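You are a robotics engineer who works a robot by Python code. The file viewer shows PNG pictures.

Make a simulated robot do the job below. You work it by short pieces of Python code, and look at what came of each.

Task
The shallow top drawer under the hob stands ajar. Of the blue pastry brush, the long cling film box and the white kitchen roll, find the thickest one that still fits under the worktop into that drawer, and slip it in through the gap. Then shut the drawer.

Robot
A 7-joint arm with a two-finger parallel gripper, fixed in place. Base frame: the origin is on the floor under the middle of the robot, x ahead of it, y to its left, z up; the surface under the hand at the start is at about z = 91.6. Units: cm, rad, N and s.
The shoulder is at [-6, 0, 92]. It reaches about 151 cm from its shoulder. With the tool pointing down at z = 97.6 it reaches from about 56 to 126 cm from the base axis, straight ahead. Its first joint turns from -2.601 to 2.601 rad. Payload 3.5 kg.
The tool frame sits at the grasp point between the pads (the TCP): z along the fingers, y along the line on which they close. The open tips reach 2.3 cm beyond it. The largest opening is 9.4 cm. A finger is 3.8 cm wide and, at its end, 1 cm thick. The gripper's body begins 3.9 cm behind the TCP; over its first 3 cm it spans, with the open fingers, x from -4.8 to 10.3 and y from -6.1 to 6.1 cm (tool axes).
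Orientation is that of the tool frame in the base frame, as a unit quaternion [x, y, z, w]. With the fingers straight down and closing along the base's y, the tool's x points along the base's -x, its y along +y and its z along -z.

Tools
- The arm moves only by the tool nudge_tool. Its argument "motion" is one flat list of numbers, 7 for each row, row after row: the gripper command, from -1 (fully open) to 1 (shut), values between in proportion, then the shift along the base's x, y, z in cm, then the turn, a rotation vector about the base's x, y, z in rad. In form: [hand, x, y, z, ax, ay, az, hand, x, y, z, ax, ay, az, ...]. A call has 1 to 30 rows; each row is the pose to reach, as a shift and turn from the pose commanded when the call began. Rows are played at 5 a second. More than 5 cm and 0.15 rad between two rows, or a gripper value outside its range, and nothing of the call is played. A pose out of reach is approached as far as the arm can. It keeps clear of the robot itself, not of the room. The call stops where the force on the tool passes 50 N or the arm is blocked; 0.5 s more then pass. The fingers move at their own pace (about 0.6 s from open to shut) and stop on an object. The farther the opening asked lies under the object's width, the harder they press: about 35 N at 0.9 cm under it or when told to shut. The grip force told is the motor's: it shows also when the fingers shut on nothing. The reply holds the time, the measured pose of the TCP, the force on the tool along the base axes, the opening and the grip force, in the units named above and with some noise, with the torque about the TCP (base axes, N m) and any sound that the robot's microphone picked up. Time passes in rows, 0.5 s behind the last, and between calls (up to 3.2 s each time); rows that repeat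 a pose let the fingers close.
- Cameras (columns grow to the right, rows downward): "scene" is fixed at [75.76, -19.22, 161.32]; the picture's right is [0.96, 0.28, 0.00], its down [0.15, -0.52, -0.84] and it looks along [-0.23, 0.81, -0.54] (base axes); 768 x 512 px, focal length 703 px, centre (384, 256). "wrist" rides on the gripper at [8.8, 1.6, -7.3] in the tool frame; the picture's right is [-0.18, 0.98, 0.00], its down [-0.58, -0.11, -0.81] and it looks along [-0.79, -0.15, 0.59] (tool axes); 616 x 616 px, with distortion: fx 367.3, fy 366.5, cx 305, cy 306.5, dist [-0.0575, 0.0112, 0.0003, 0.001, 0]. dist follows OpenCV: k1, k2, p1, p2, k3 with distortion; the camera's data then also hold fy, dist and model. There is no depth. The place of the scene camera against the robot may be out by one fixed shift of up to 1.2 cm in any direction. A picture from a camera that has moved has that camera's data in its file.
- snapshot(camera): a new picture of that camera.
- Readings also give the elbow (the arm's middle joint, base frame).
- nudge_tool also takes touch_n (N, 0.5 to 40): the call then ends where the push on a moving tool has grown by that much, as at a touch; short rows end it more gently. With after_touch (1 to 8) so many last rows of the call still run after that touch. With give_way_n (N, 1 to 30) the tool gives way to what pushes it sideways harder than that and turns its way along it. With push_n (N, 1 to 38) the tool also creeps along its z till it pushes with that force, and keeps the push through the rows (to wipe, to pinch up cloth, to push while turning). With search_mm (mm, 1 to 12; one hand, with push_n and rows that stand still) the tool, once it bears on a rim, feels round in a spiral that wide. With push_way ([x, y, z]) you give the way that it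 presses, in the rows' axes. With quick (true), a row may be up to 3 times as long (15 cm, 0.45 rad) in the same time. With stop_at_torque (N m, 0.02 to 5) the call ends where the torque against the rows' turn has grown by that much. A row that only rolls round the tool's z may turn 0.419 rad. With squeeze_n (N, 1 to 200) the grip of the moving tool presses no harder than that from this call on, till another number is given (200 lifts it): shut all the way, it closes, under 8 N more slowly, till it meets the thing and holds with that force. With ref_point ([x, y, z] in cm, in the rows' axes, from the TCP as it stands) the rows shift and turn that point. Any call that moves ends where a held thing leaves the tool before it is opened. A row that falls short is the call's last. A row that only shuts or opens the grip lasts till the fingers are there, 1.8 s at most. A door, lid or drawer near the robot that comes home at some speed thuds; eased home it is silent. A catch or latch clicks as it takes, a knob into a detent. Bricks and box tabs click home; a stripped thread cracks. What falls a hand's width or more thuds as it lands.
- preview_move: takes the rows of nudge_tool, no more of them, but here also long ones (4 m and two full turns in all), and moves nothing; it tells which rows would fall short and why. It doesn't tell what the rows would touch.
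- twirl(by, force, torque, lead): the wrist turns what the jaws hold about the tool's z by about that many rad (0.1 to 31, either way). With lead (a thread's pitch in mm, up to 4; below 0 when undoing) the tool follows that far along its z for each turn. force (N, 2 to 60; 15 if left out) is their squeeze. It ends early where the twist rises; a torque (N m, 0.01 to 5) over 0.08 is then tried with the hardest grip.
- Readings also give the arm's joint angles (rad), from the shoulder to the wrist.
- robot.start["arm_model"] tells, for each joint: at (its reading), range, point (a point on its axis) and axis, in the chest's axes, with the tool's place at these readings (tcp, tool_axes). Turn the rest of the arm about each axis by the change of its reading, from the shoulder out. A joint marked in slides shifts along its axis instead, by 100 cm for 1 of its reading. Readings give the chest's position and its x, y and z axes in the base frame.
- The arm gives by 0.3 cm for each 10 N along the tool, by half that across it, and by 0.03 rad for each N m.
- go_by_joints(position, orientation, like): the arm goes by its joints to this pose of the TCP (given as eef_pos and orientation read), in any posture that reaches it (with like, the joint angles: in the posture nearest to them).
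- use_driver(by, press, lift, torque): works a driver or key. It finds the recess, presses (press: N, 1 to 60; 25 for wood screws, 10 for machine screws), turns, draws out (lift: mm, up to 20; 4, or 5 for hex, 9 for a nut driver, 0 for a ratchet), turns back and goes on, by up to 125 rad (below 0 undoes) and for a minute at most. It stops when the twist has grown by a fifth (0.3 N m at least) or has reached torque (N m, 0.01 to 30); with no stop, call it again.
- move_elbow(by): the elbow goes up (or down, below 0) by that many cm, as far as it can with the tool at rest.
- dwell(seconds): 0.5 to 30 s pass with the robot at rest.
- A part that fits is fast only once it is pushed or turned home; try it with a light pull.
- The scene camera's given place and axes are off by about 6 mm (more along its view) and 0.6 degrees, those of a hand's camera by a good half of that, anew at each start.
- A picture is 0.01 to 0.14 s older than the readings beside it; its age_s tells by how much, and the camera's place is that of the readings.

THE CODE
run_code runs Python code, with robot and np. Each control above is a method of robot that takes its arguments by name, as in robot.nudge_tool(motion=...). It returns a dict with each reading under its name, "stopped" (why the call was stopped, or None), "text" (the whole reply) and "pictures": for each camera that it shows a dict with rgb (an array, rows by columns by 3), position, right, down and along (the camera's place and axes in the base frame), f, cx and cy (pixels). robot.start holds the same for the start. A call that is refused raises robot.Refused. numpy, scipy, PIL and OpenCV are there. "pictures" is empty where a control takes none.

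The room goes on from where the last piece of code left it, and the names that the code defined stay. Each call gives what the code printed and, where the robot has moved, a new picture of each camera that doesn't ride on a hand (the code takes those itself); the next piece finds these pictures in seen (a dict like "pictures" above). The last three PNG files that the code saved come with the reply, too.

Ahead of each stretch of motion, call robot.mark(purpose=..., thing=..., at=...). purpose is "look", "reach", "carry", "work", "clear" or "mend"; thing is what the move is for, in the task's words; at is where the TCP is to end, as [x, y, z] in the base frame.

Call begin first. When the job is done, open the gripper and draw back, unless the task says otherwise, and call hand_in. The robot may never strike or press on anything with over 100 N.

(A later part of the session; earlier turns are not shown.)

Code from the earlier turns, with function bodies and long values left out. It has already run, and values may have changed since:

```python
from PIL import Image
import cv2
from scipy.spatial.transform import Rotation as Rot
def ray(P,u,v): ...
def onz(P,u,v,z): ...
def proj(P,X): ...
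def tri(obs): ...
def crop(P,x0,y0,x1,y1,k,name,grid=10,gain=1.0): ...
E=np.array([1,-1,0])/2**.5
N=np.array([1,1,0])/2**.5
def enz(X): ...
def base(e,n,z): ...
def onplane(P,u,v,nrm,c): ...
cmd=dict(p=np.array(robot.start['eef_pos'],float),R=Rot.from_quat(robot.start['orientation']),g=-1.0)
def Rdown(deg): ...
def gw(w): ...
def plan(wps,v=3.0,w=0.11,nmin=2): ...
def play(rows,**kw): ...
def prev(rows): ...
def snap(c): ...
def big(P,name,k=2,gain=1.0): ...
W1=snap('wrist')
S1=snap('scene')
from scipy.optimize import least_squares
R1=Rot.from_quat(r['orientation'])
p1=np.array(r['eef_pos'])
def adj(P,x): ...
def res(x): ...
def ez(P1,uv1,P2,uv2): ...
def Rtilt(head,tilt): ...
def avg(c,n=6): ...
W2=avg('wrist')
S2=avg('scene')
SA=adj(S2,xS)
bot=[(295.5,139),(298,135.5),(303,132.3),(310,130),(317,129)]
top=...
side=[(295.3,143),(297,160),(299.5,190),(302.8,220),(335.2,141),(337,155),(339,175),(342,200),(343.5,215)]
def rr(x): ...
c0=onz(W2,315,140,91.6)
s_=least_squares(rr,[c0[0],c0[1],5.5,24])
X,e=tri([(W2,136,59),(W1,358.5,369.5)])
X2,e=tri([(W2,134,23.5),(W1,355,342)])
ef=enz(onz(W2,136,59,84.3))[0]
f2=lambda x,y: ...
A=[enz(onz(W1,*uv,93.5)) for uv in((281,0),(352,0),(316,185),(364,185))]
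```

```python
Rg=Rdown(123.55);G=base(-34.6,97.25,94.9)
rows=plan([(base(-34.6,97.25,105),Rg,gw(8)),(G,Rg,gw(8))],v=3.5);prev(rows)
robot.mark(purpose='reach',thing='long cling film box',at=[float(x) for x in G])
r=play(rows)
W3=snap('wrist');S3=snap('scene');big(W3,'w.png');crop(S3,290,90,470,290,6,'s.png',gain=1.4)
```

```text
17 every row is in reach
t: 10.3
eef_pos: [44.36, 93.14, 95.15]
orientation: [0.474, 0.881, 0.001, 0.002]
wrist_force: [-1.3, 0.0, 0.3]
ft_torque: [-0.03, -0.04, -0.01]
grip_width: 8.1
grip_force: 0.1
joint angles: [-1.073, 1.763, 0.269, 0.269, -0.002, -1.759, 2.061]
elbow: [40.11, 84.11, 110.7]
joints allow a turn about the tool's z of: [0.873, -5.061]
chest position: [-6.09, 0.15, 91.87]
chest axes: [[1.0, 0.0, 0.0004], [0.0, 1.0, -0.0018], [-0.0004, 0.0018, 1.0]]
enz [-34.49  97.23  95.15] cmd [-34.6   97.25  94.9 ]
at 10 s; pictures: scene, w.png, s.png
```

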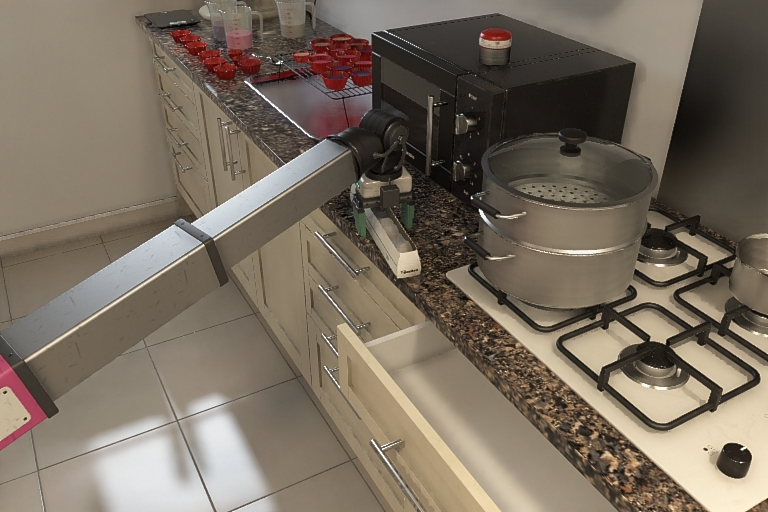

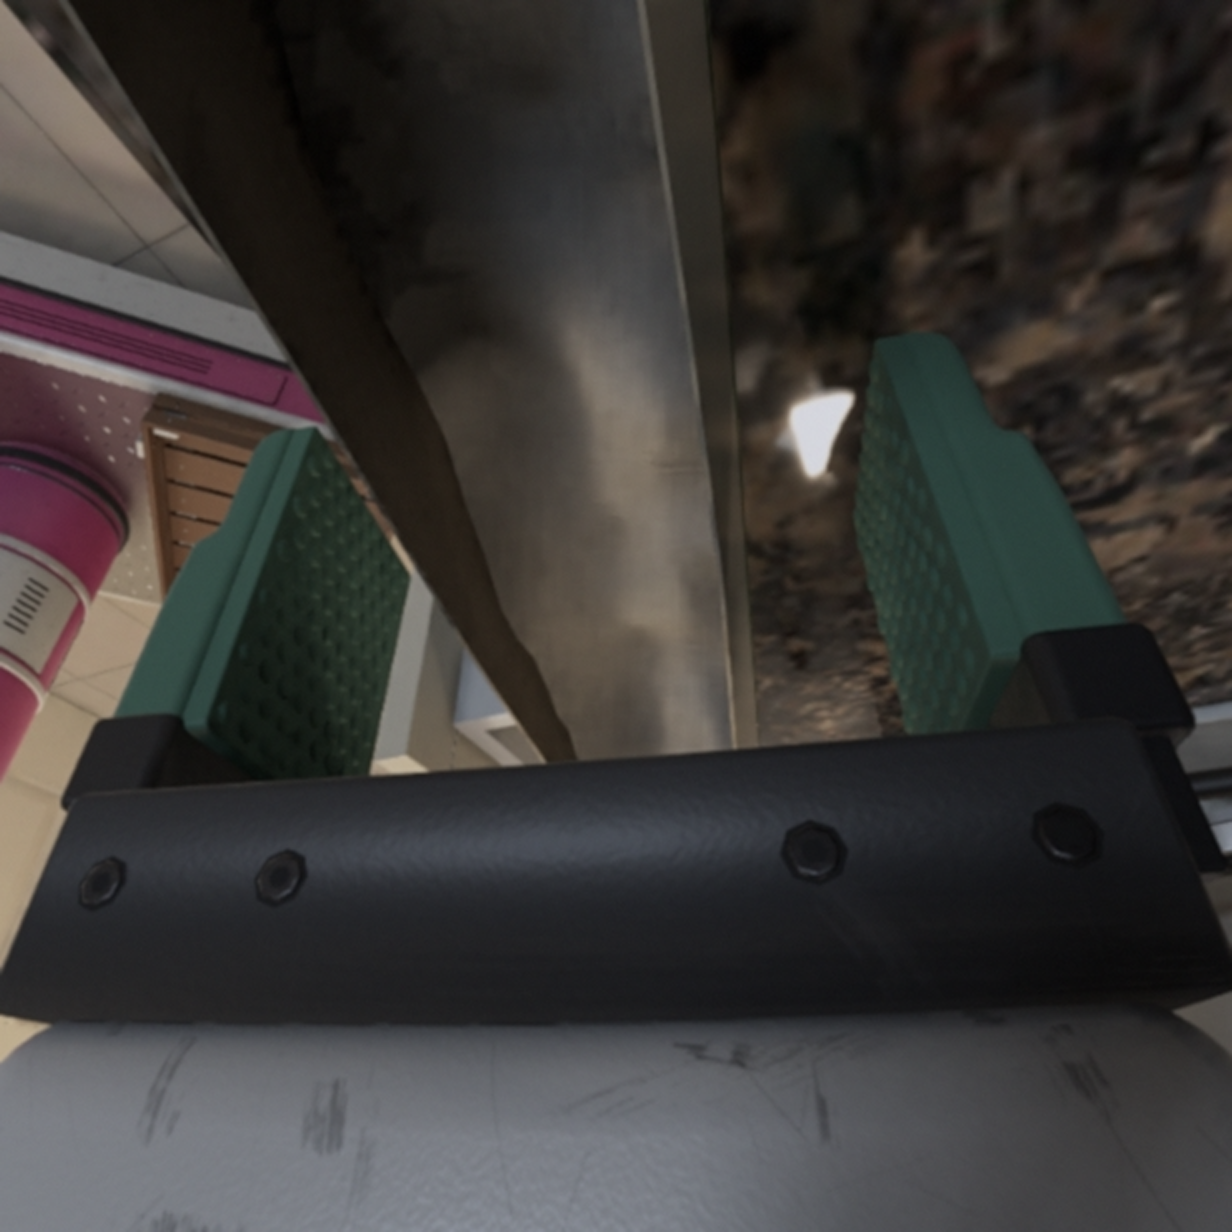

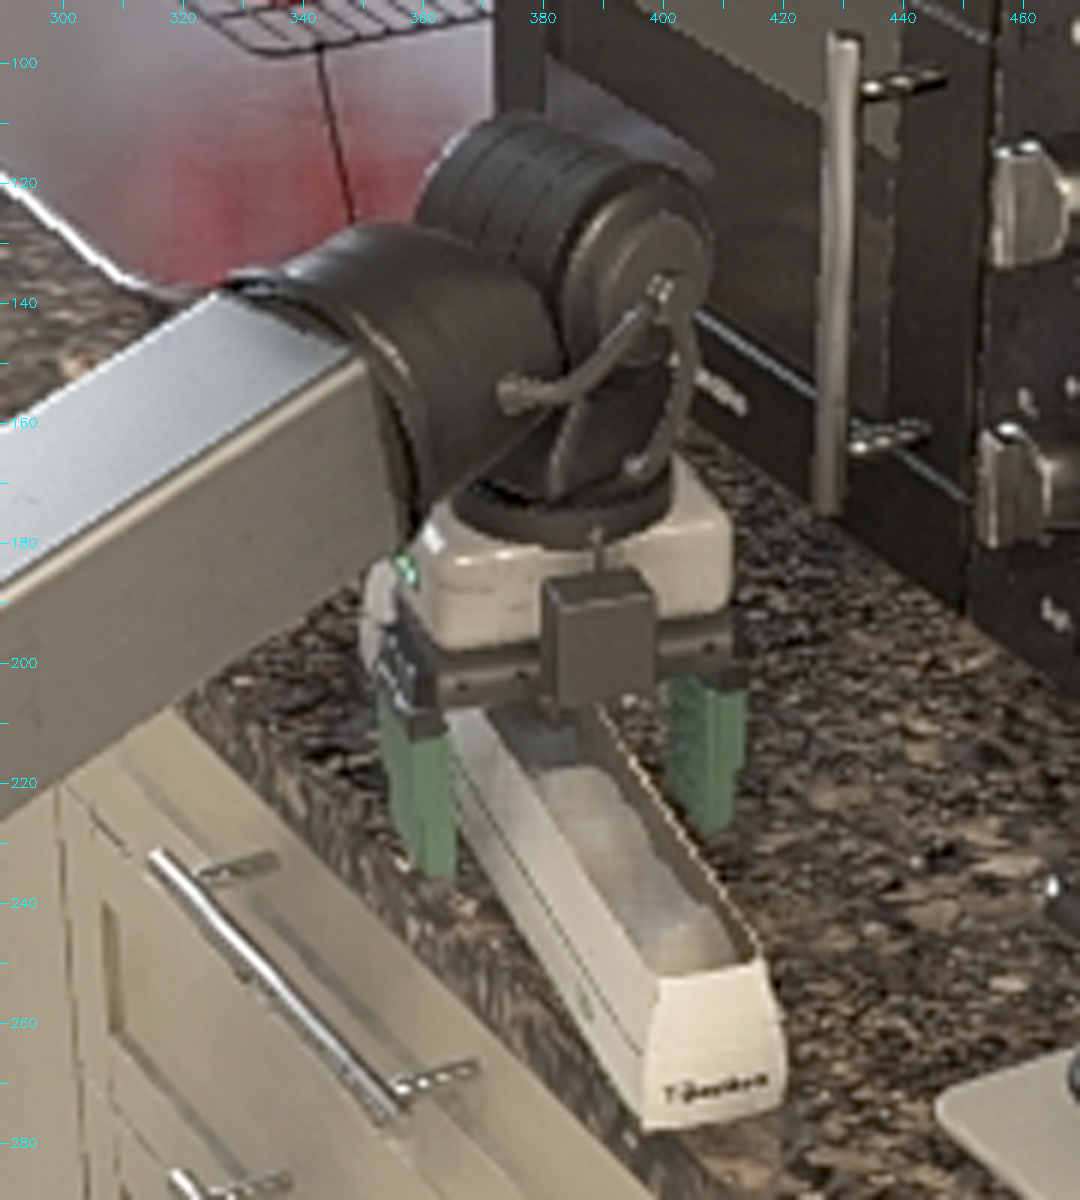

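```python
R3=Rot.from_quat(r['orientation']);p3=np.array(r['eef_pos'])
for z in (96,96.4):
  print([R3.inv().apply(onz(W3,x/2,y/2,z)-p3) for x,y in((58,0),(548,762),(640,0),(735,748))])
rows=[[1,0,0,0,0,0,0]]
r=play(rows,squeeze_n=14)
W4=snap('wrist');big(W4,'w.png',gain=1.3)
```

```text
[array([ 8.09, -2.29, -0.88]), array([-4.55, -2.01, -0.85]), array([ 7.26,  1.69, -0.86]), array([-4.63,  1.73, -0.83])]
[array([ 8.13, -2.03, -1.28]), array([-3.71, -1.78, -1.25]), array([ 7.35,  1.69, -1.26]), array([-3.78,  1.73, -1.23])]
t: 12.5
eef_pos: [44.47, 93.17, 95.09]
orientation: [0.473, 0.881, 0.001, 0.001]
wrist_force: [0.2, 0.8, 1.3]
mean force: [-0.01, 0.02, 0.36]
ft_torque: [0.0, 0.02, 0.05]
grip_width: 4.76
grip_force: 13.5
joint angles: [-1.073, 1.763, 0.269, 0.269, -0.002, -1.759, 2.059]
elbow: [39.36, 84.1, 110.6]
joints allow a turn about the tool's z of: [0.873, -5.061]
chest position: [-6.09, 0.14, 91.87]
chest axes: [[1.0, 0.0, 0.0004], [0.0, 1.0, -0.0017], [-0.0004, 0.0017, 1.0]]
enz [-34.44  97.33  95.09] cmd [-34.6   97.25  94.9 ]
at 13 s; pictures: scene, w.png
```

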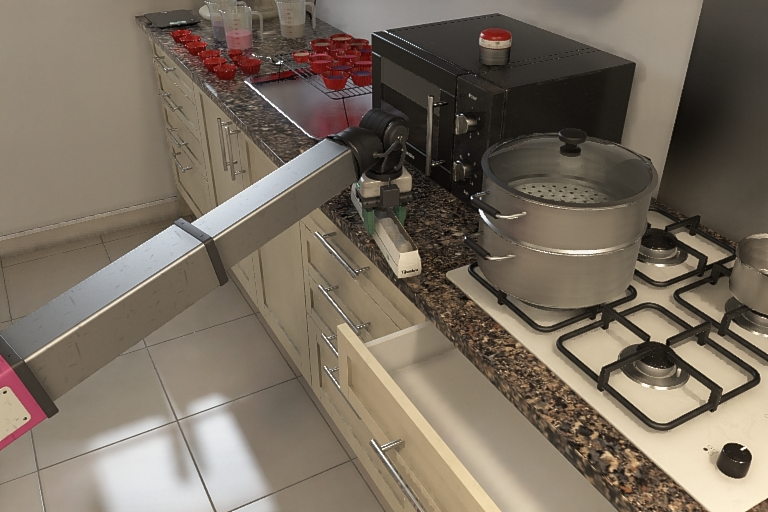

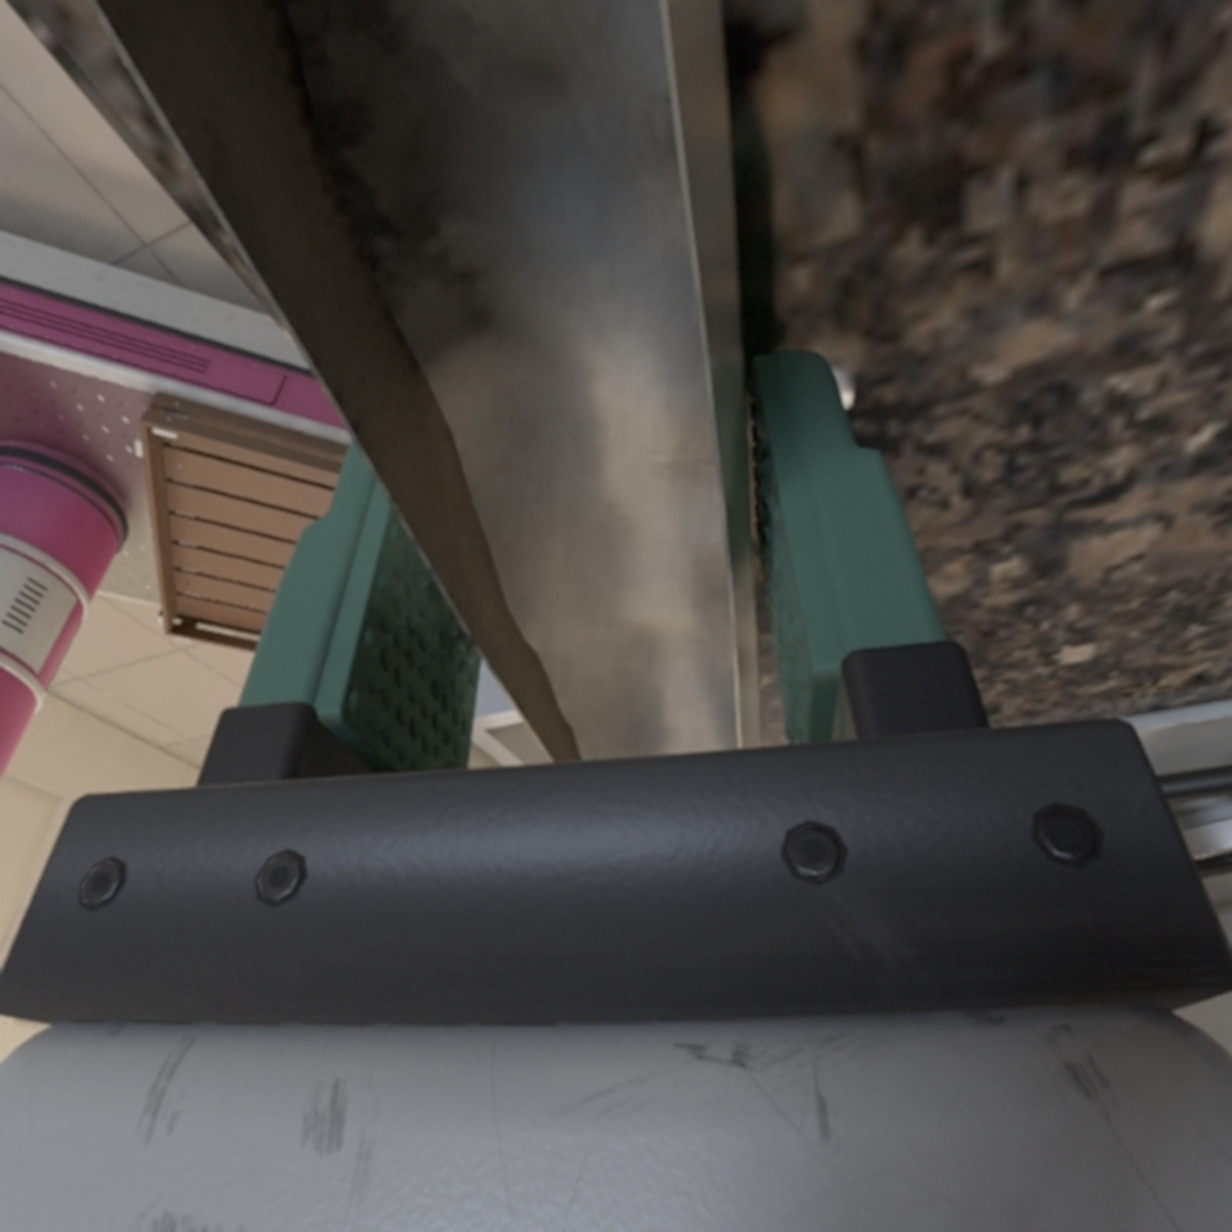

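```python
cmd['p']=cmd['p']+base(0.15,0.05,0.18)
Rp=Rdown(135);T=base(11,87.4,96)
rows=plan([(base(-34,96.3,99.5),Rdown(124.5),1),(base(-20,88,101),Rdown(133),1),(base(5,87.4,100),Rp,1),(T,Rp,1)],v=3.0);prev(rows)
robot.mark(purpose='carry',thing='long cling film box',at=[float(x) for x in base(11,87.4,80)])
r=play(rows)
W5=avg('wrist');S5=avg('scene');big(W5,'w.png',gain=1.3);crop(S5,340,240,600,512,5,'s.png',gain=1.4)
```

```text
23 every row is in reach
t: 18.2
eef_pos: [69.44, 54.15, 95.96]
orientation: [0.384, 0.923, 0.0, 0.001]
wrist_force: [1.1, -0.5, -1.4]
ft_torque: [-0.01, -0.03, 0.03]
grip_width: 4.76
grip_force: 14.0
joint angles: [-0.621, 1.796, 0.206, 0.206, -0.002, -1.792, 1.41]
elbow: [61.49, 48.3, 111.05]
joints allow a turn about the tool's z of: [1.571, -4.363]
chest position: [-6.07, 0.1, 91.87]
chest axes: [[1.0, 0.0, 0.0002], [0.0, 1.0, -0.0012], [-0.0002, 0.0012, 1.0]]
enz [10.81 87.39 95.96] cmd [11.  87.4 96. ]
at 18 s; pictures: scene, w.png, s.png
```

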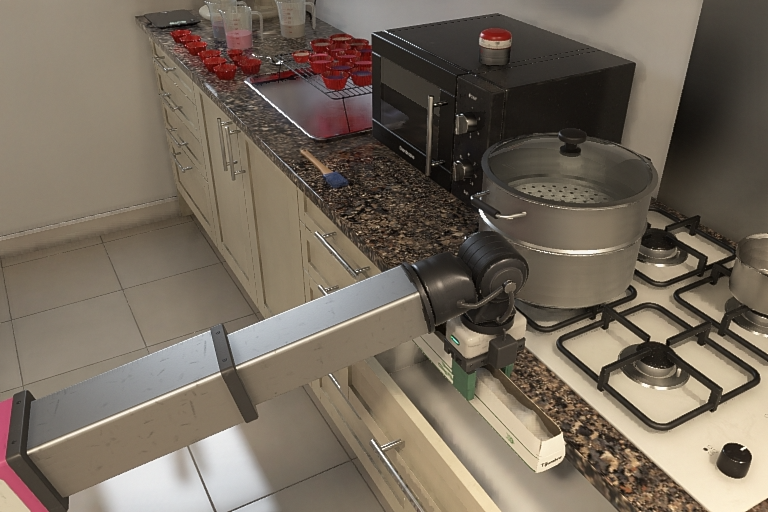

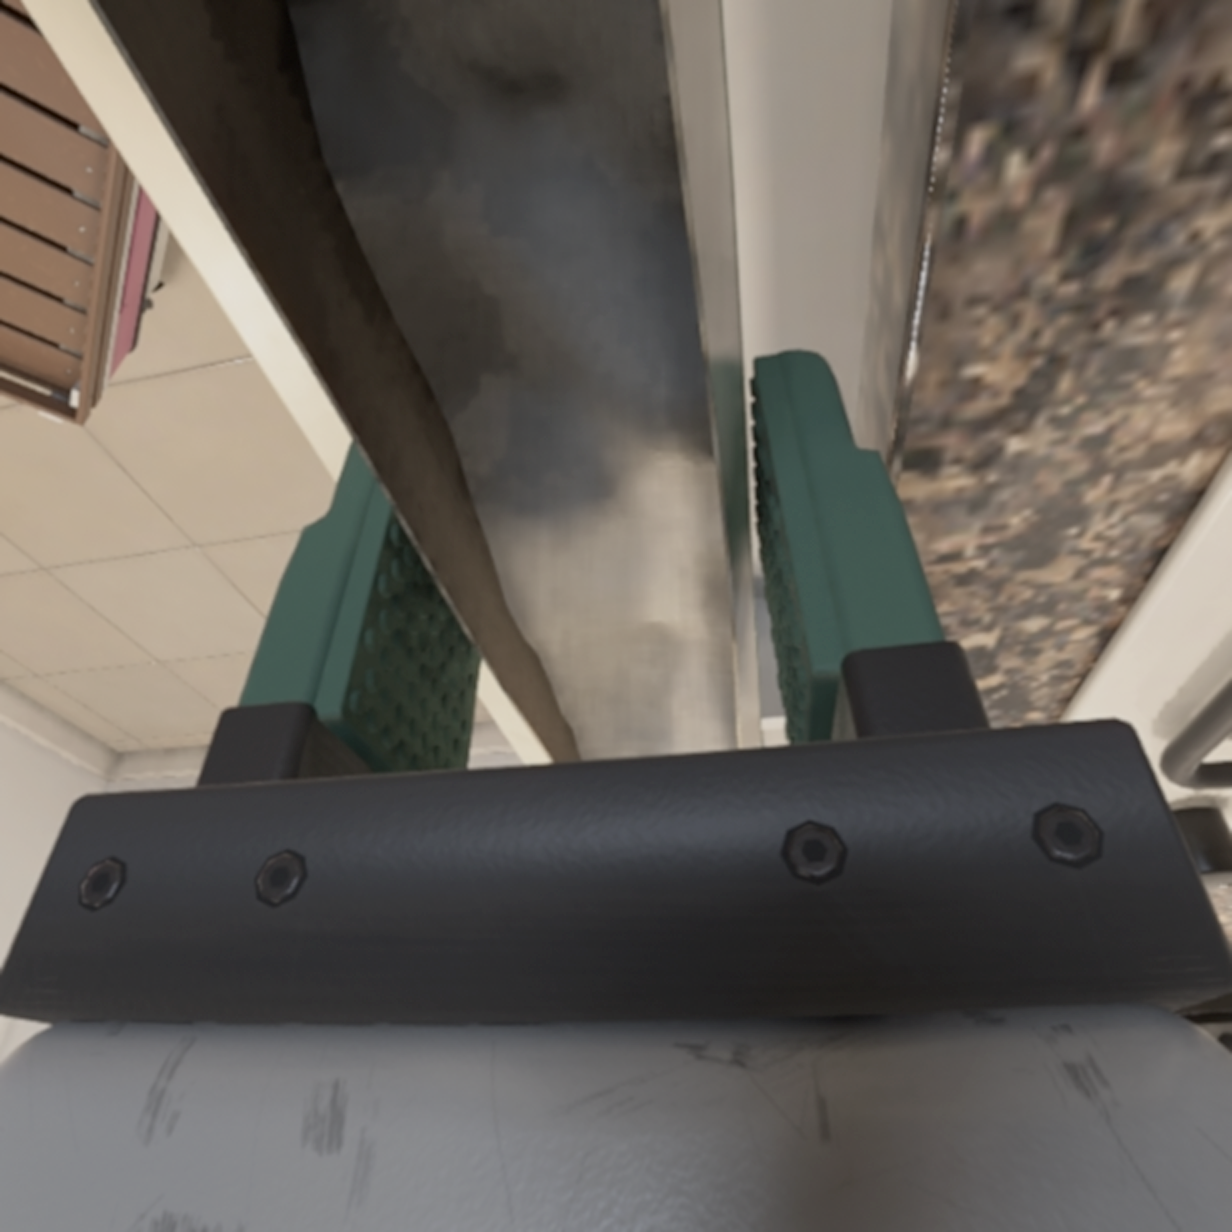

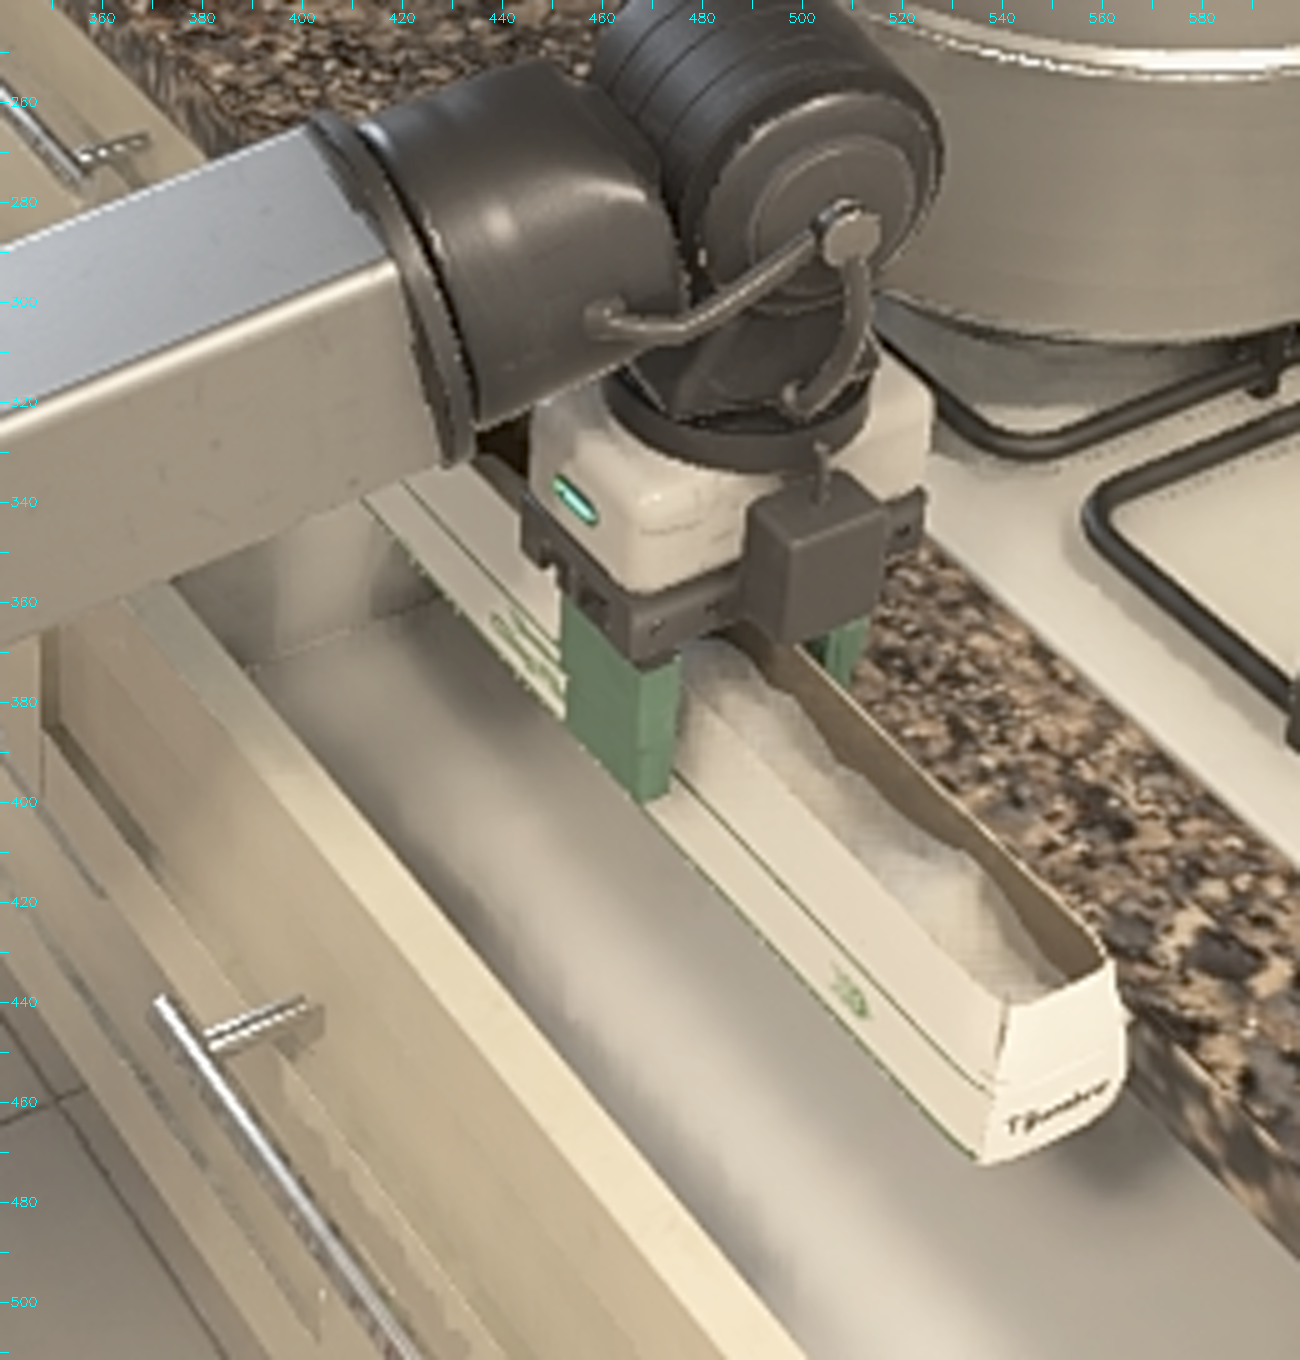

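```python
R5=Rot.from_quat(r['orientation']);p5=np.array(r['eef_pos'])
for n,z,uvs in(('top edge',91.5,((948,70),(912,360))),('under edge',87.6,((890,0),(860,400))),('front outer',87.4,((22,0),(335,478),(525,764)))):
    print(n,[enz(onz(W5,x/2,y/2,z)) for x,y in uvs])
print('rail ends',[R5.inv().apply(onz(W5,x/2,y/2,p5[2]+3.9)-p5) for x,y in((75,797),(1130,720))])
im=cv2.resize(S5['rgb'][280:420,420:560],None,fx=8,fy=8,interpolation=cv2.INTER_CUBIC)
for X in [(-2.6,y,z) for y in(-4.8,4.8) for z in(-3.9,-5.5,-9)]+[(-1.9,y,2.3) for y in(-2.4,-3.4)]+[(8.8,1.6,-7.3),(8.8,4.8,-7.3),(8.8,6.1,-7.3)]:
    u,v=proj(SA,p5+R5.apply(X))[0];cv2.circle(im,(int((u-420+.5)*8),int((v-280+.5)*8)),4,(255,0,0),-1)
Image.fromarray(im).save('a.png')
```

```text
top edge [array([ 6.26, 93.11, 91.5 ]), array([11.01, 93.21, 91.5 ])]
under edge [array([ 6.42, 93.28, 87.6 ]), array([15.03, 93.37, 87.6 ])]
front outer [array([ 3.45, 78.53, 87.4 ]), array([15.14, 78.56, 87.4 ]), array([35.34, 78.48, 87.4 ])]
rail ends [array([ 1.83, -6.11, -3.91]), array([ 1.6 ,  5.67, -3.9 ])]
at 18 s; pictures: a.png
```

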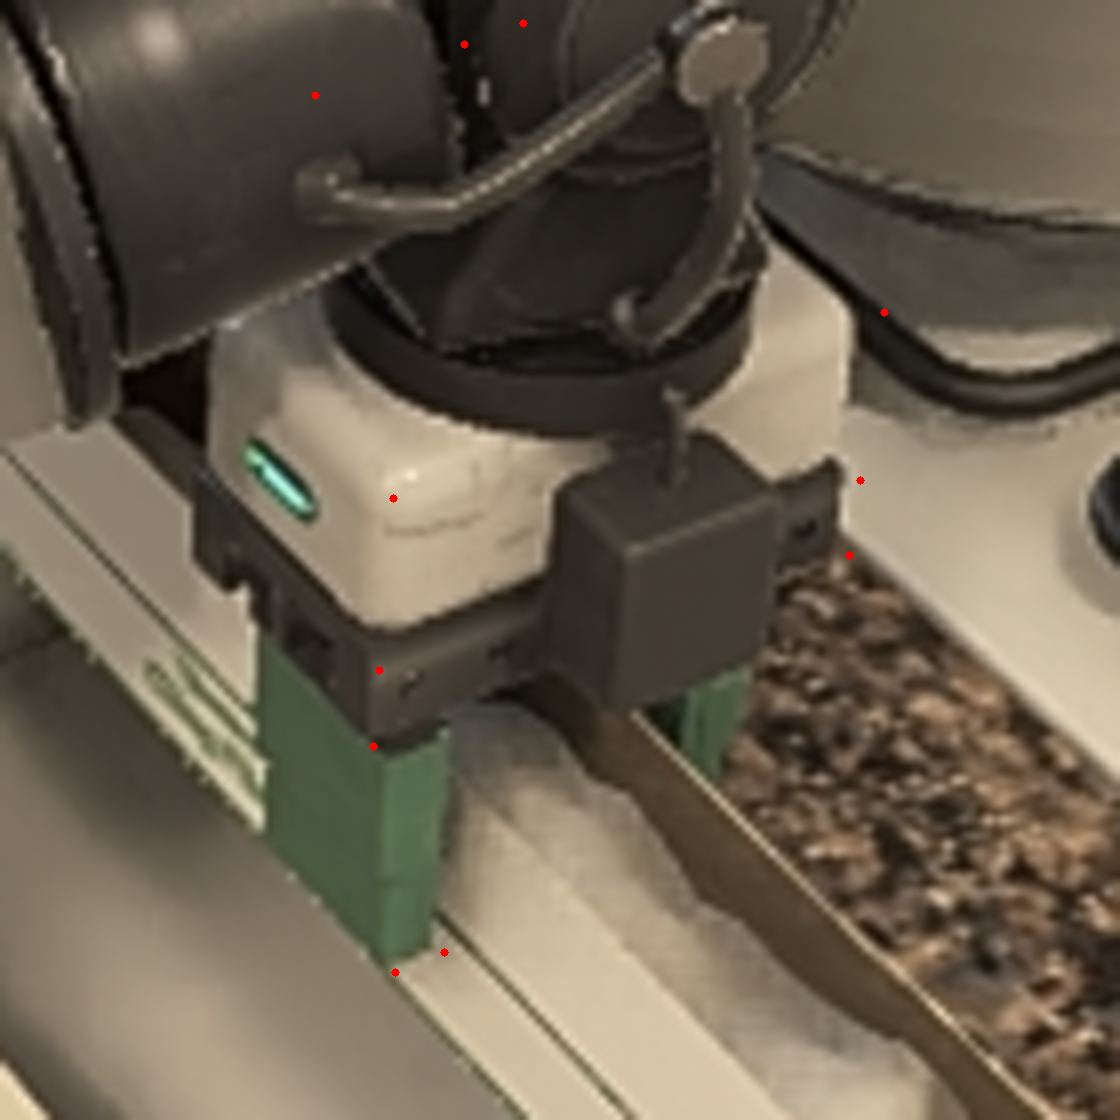

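```python
zs=list(np.linspace(95,81,15))+[80.6,80.3,80.05,79.8,79.55,79.3,79.05]
rows=[np.r_[1,base(11,87.4-0.25*min(1,(96-z)/4),z)-cmd['p'],0,0,0] for z in zs];prev(rows)
robot.mark(purpose='carry',thing='long cling film box',at=[float(x) for x in base(11,87.15,80)])
r=play(rows,touch_n=4)
W6=avg('wrist');S6=avg('scene');big(W6,'w.png',gain=1.4);crop(S6,340,280,600,512,5,'s.png',gain=1.3)
```

```text
22 every row is in reach
t: 25.1
eef_pos: [69.43, 53.94, 80.89]
orientation: [0.384, 0.923, 0.0, 0.001]
wrist_force: [0.4, -0.7, -1.8]
ft_torque: [-0.03, -0.02, -0.05]
grip_width: 4.76
grip_force: 13.6
joint angles: [-0.62, 1.637, 0.194, 0.194, -0.002, -1.635, 1.408]
elbow: [61.22, 47.87, 97.68]
joints allow a turn about the tool's z of: [1.571, -4.363]
chest position: [-6.07, 0.09, 91.87]
chest axes: [[1.0, 0.0, 0.0002], [0.0, 1.0, -0.0011], [-0.0002, 0.0011, 1.0]]
stopped in row 17: the force on the tool changed by as much as was asked; the commanded pose now lies on the row's line, as far along as the tool got
enz [10.95 87.24 80.89] cmd [10.95 87.24 80.89]
at 25 s; pictures: scene, w.png, s.png
```

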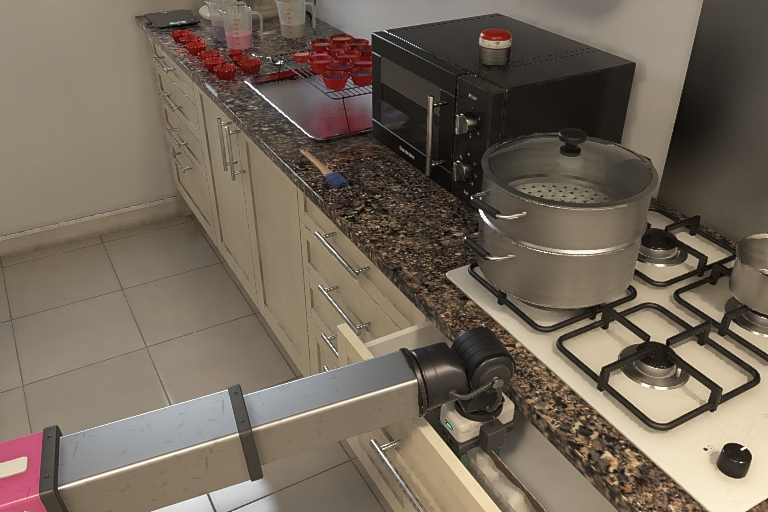

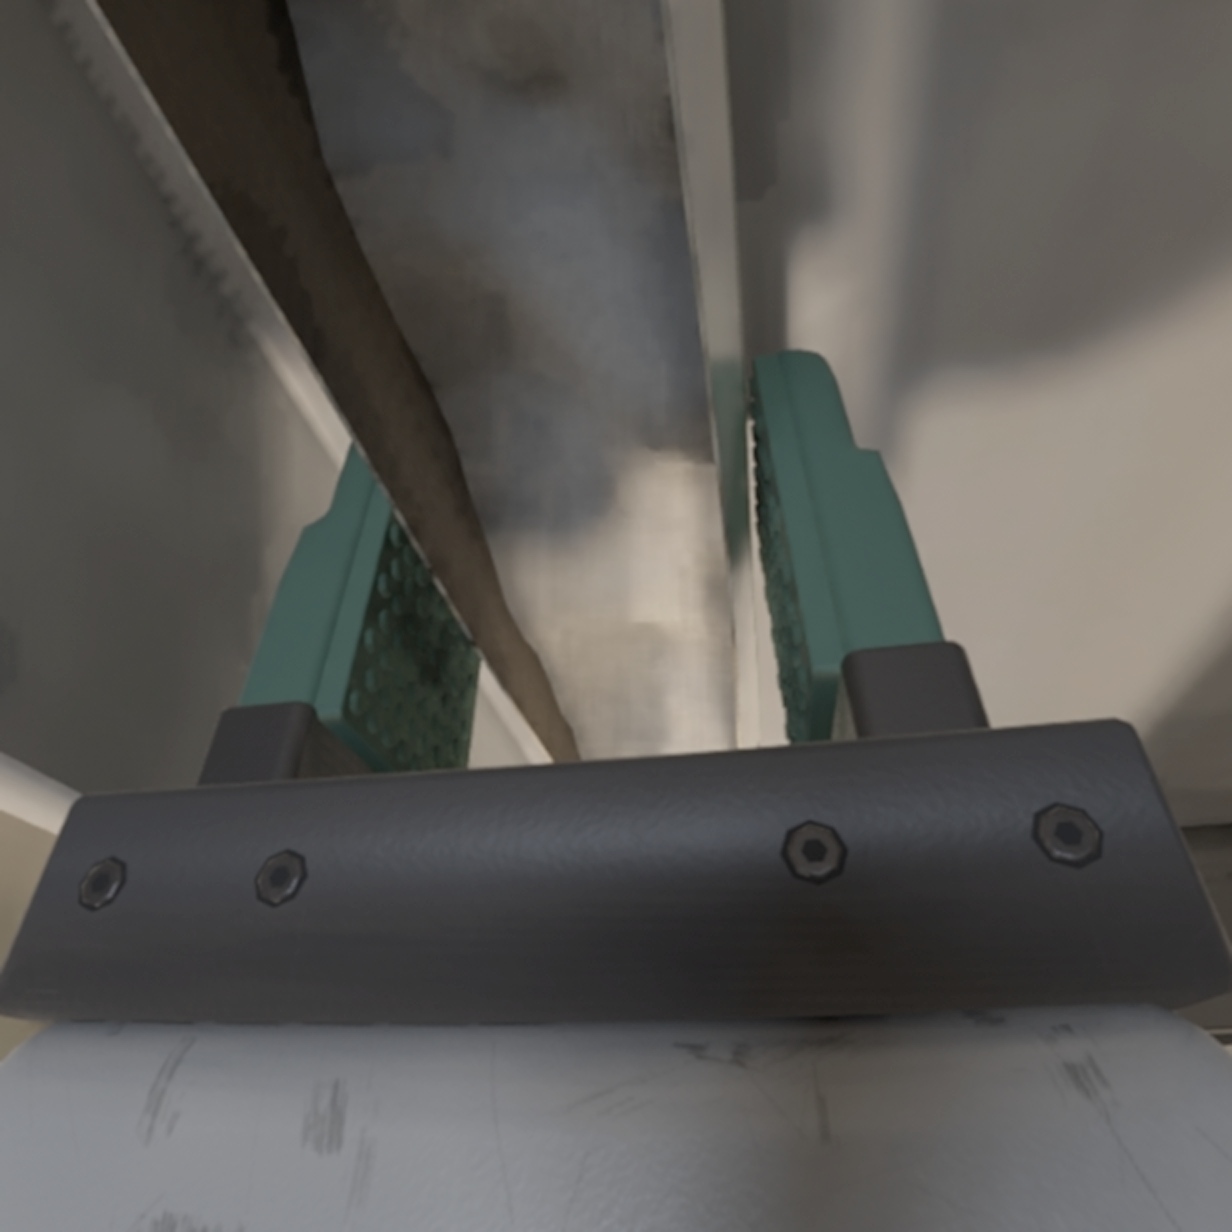

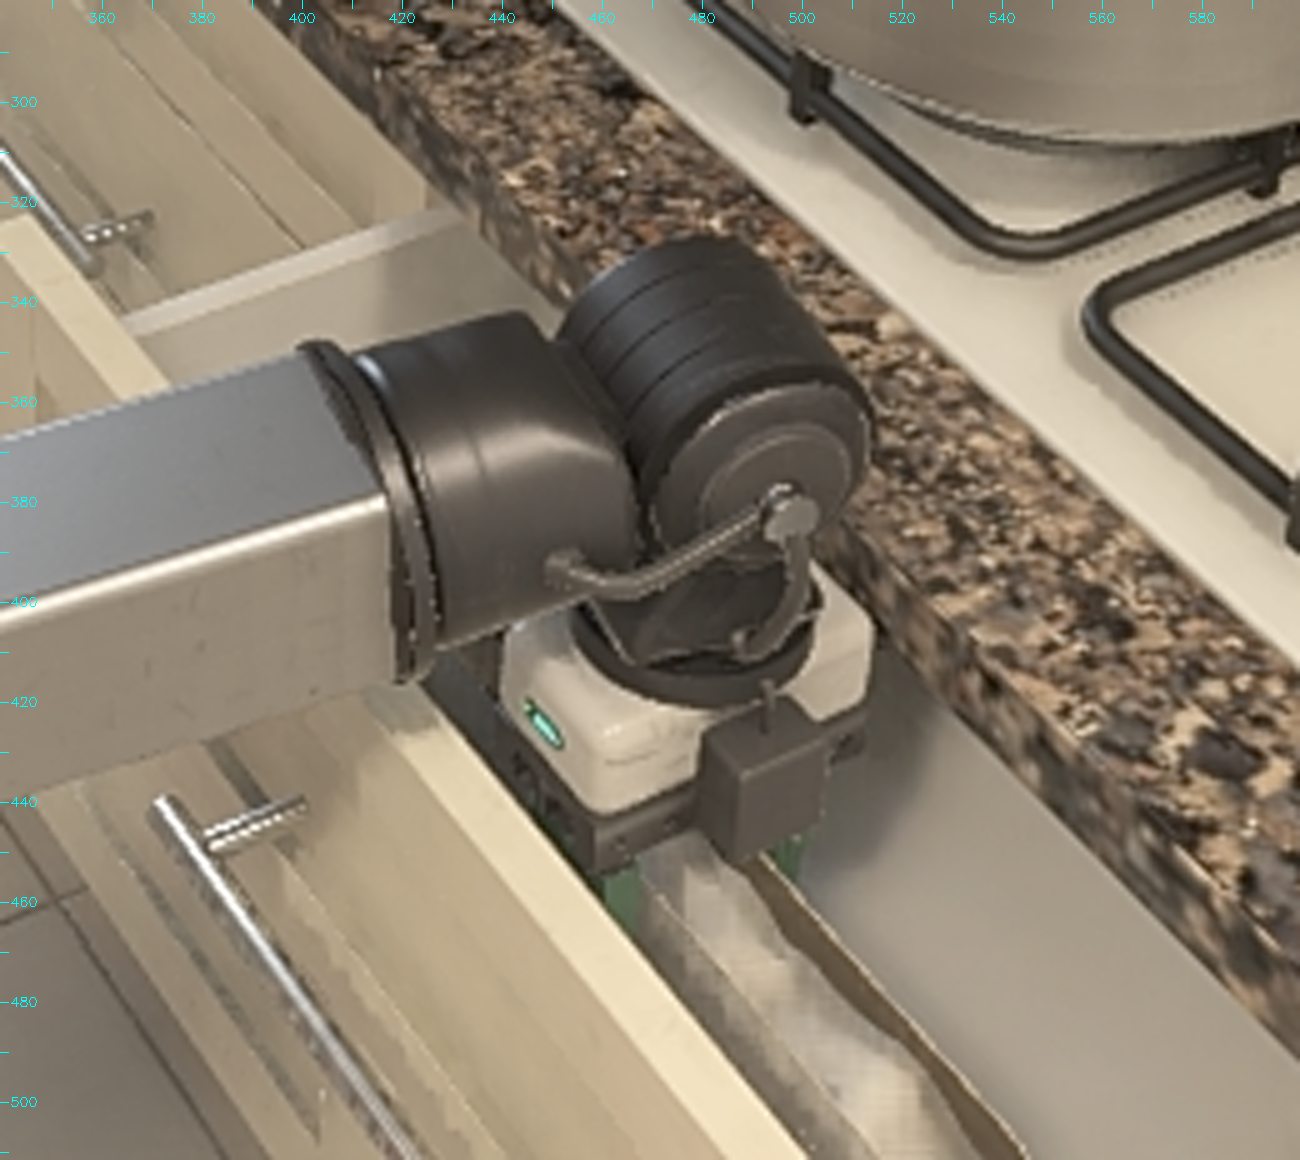

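```python
for x,y in((55,0),(245,330),(335,468),(540,765)):print('corner',enz(onplane(W6,x/2,y/2,N,81.75)))
for x,y in((0,752),(75,792)):print('inner front top',enz(onz(W6,x/2,y/2,84.3)))
for x,y in((1190,827),(1230,823),(1210,790),(1215,1030),(1215,1043),(1215,850)):print('side',enz(onplane(W6,x/2,y/2,E,36.5)))
crop(W6,540,370,616,550,6,'a.png',gain=2.2)
d=np.abs(W6['rgb'].astype(int)-W5['rgb']).clip(0,255).astype(np.uint8);Image.fromarray(d).save('d.png')
```

```text
corner [ 3.28 81.75 76.86]
corner [ 7.79 81.75 77.24]
corner [10.96 81.75 77.2 ]
corner [26.44 81.75 76.62]
inner front top [ 8.7  80.06 84.3 ]
inner front top [ 9.96 80.04 84.3 ]
side [ 36.5  107.94  77.54]
side [ 36.5  109.6   77.52]
side [ 36.5  109.44  75.99]
side [ 36.5  105.63  85.27]
side [ 36.5  105.45  85.69]
side [ 36.5 108.5  78.6]
at 25 s; pictures: a.png, d.png
```

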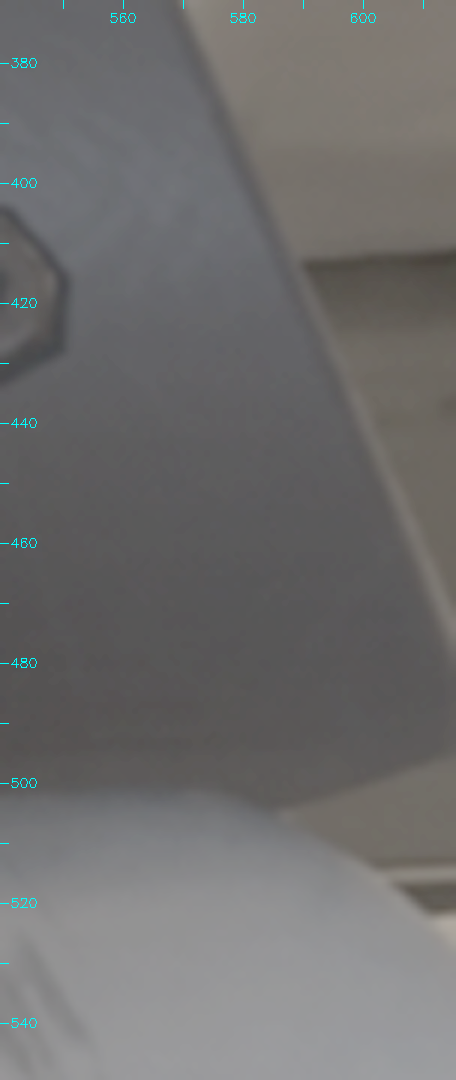

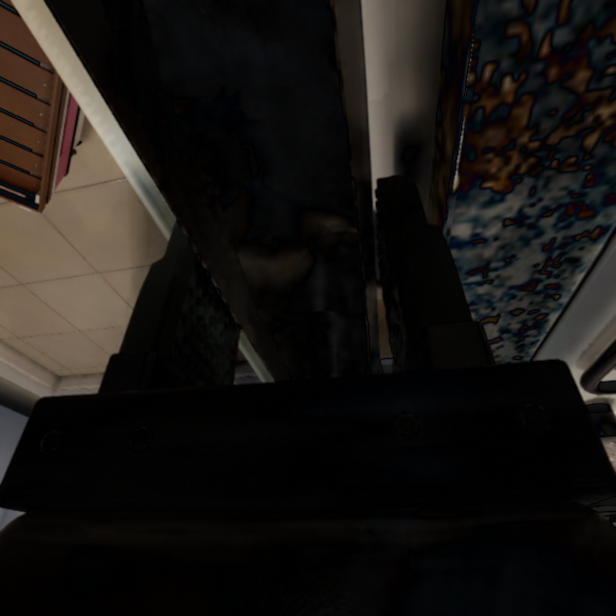

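```python
cmd['R']=Rp
T=base(11,87.2,92)
robot.mark(purpose='clear',thing='long cling film box',at=[float(x) for x in T])
g=gw(6.6);cmd['g']=g
rows=np.vstack([[[g,0,0,0,0,0,0]]*4,plan([(T,Rp,g)],v=2.2)])
r=play(rows)
W7=avg('wrist');S7=avg('scene');big(W7,'w.png',gain=1.3);crop(S7,340,280,600,512,5,'s.png',gain=1.3)
```

```text
t: 28.0
eef_pos: [69.48, 53.93, 91.93]
orientation: [0.384, 0.923, 0.0, 0.001]
wrist_force: [0.4, -0.1, 0.6]
ft_torque: [0.01, -0.02, -0.03]
grip_width: 6.58
grip_force: 0.0
joint angles: [-0.62, 1.756, 0.201, 0.201, -0.003, -1.752, 1.407]
elbow: [61.17, 48.0, 107.3]
joints allow a turn about the tool's z of: [1.571, -4.363]
chest position: [-6.07, 0.09, 91.87]
chest axes: [[1.0, 0.0, 0.0002], [0.0, 1.0, -0.0011], [-0.0002, 0.0011, 1.0]]
enz [11.   87.26 91.93] cmd [11.  87.2 92. ]
at 28 s; pictures: scene, w.png, s.png
```

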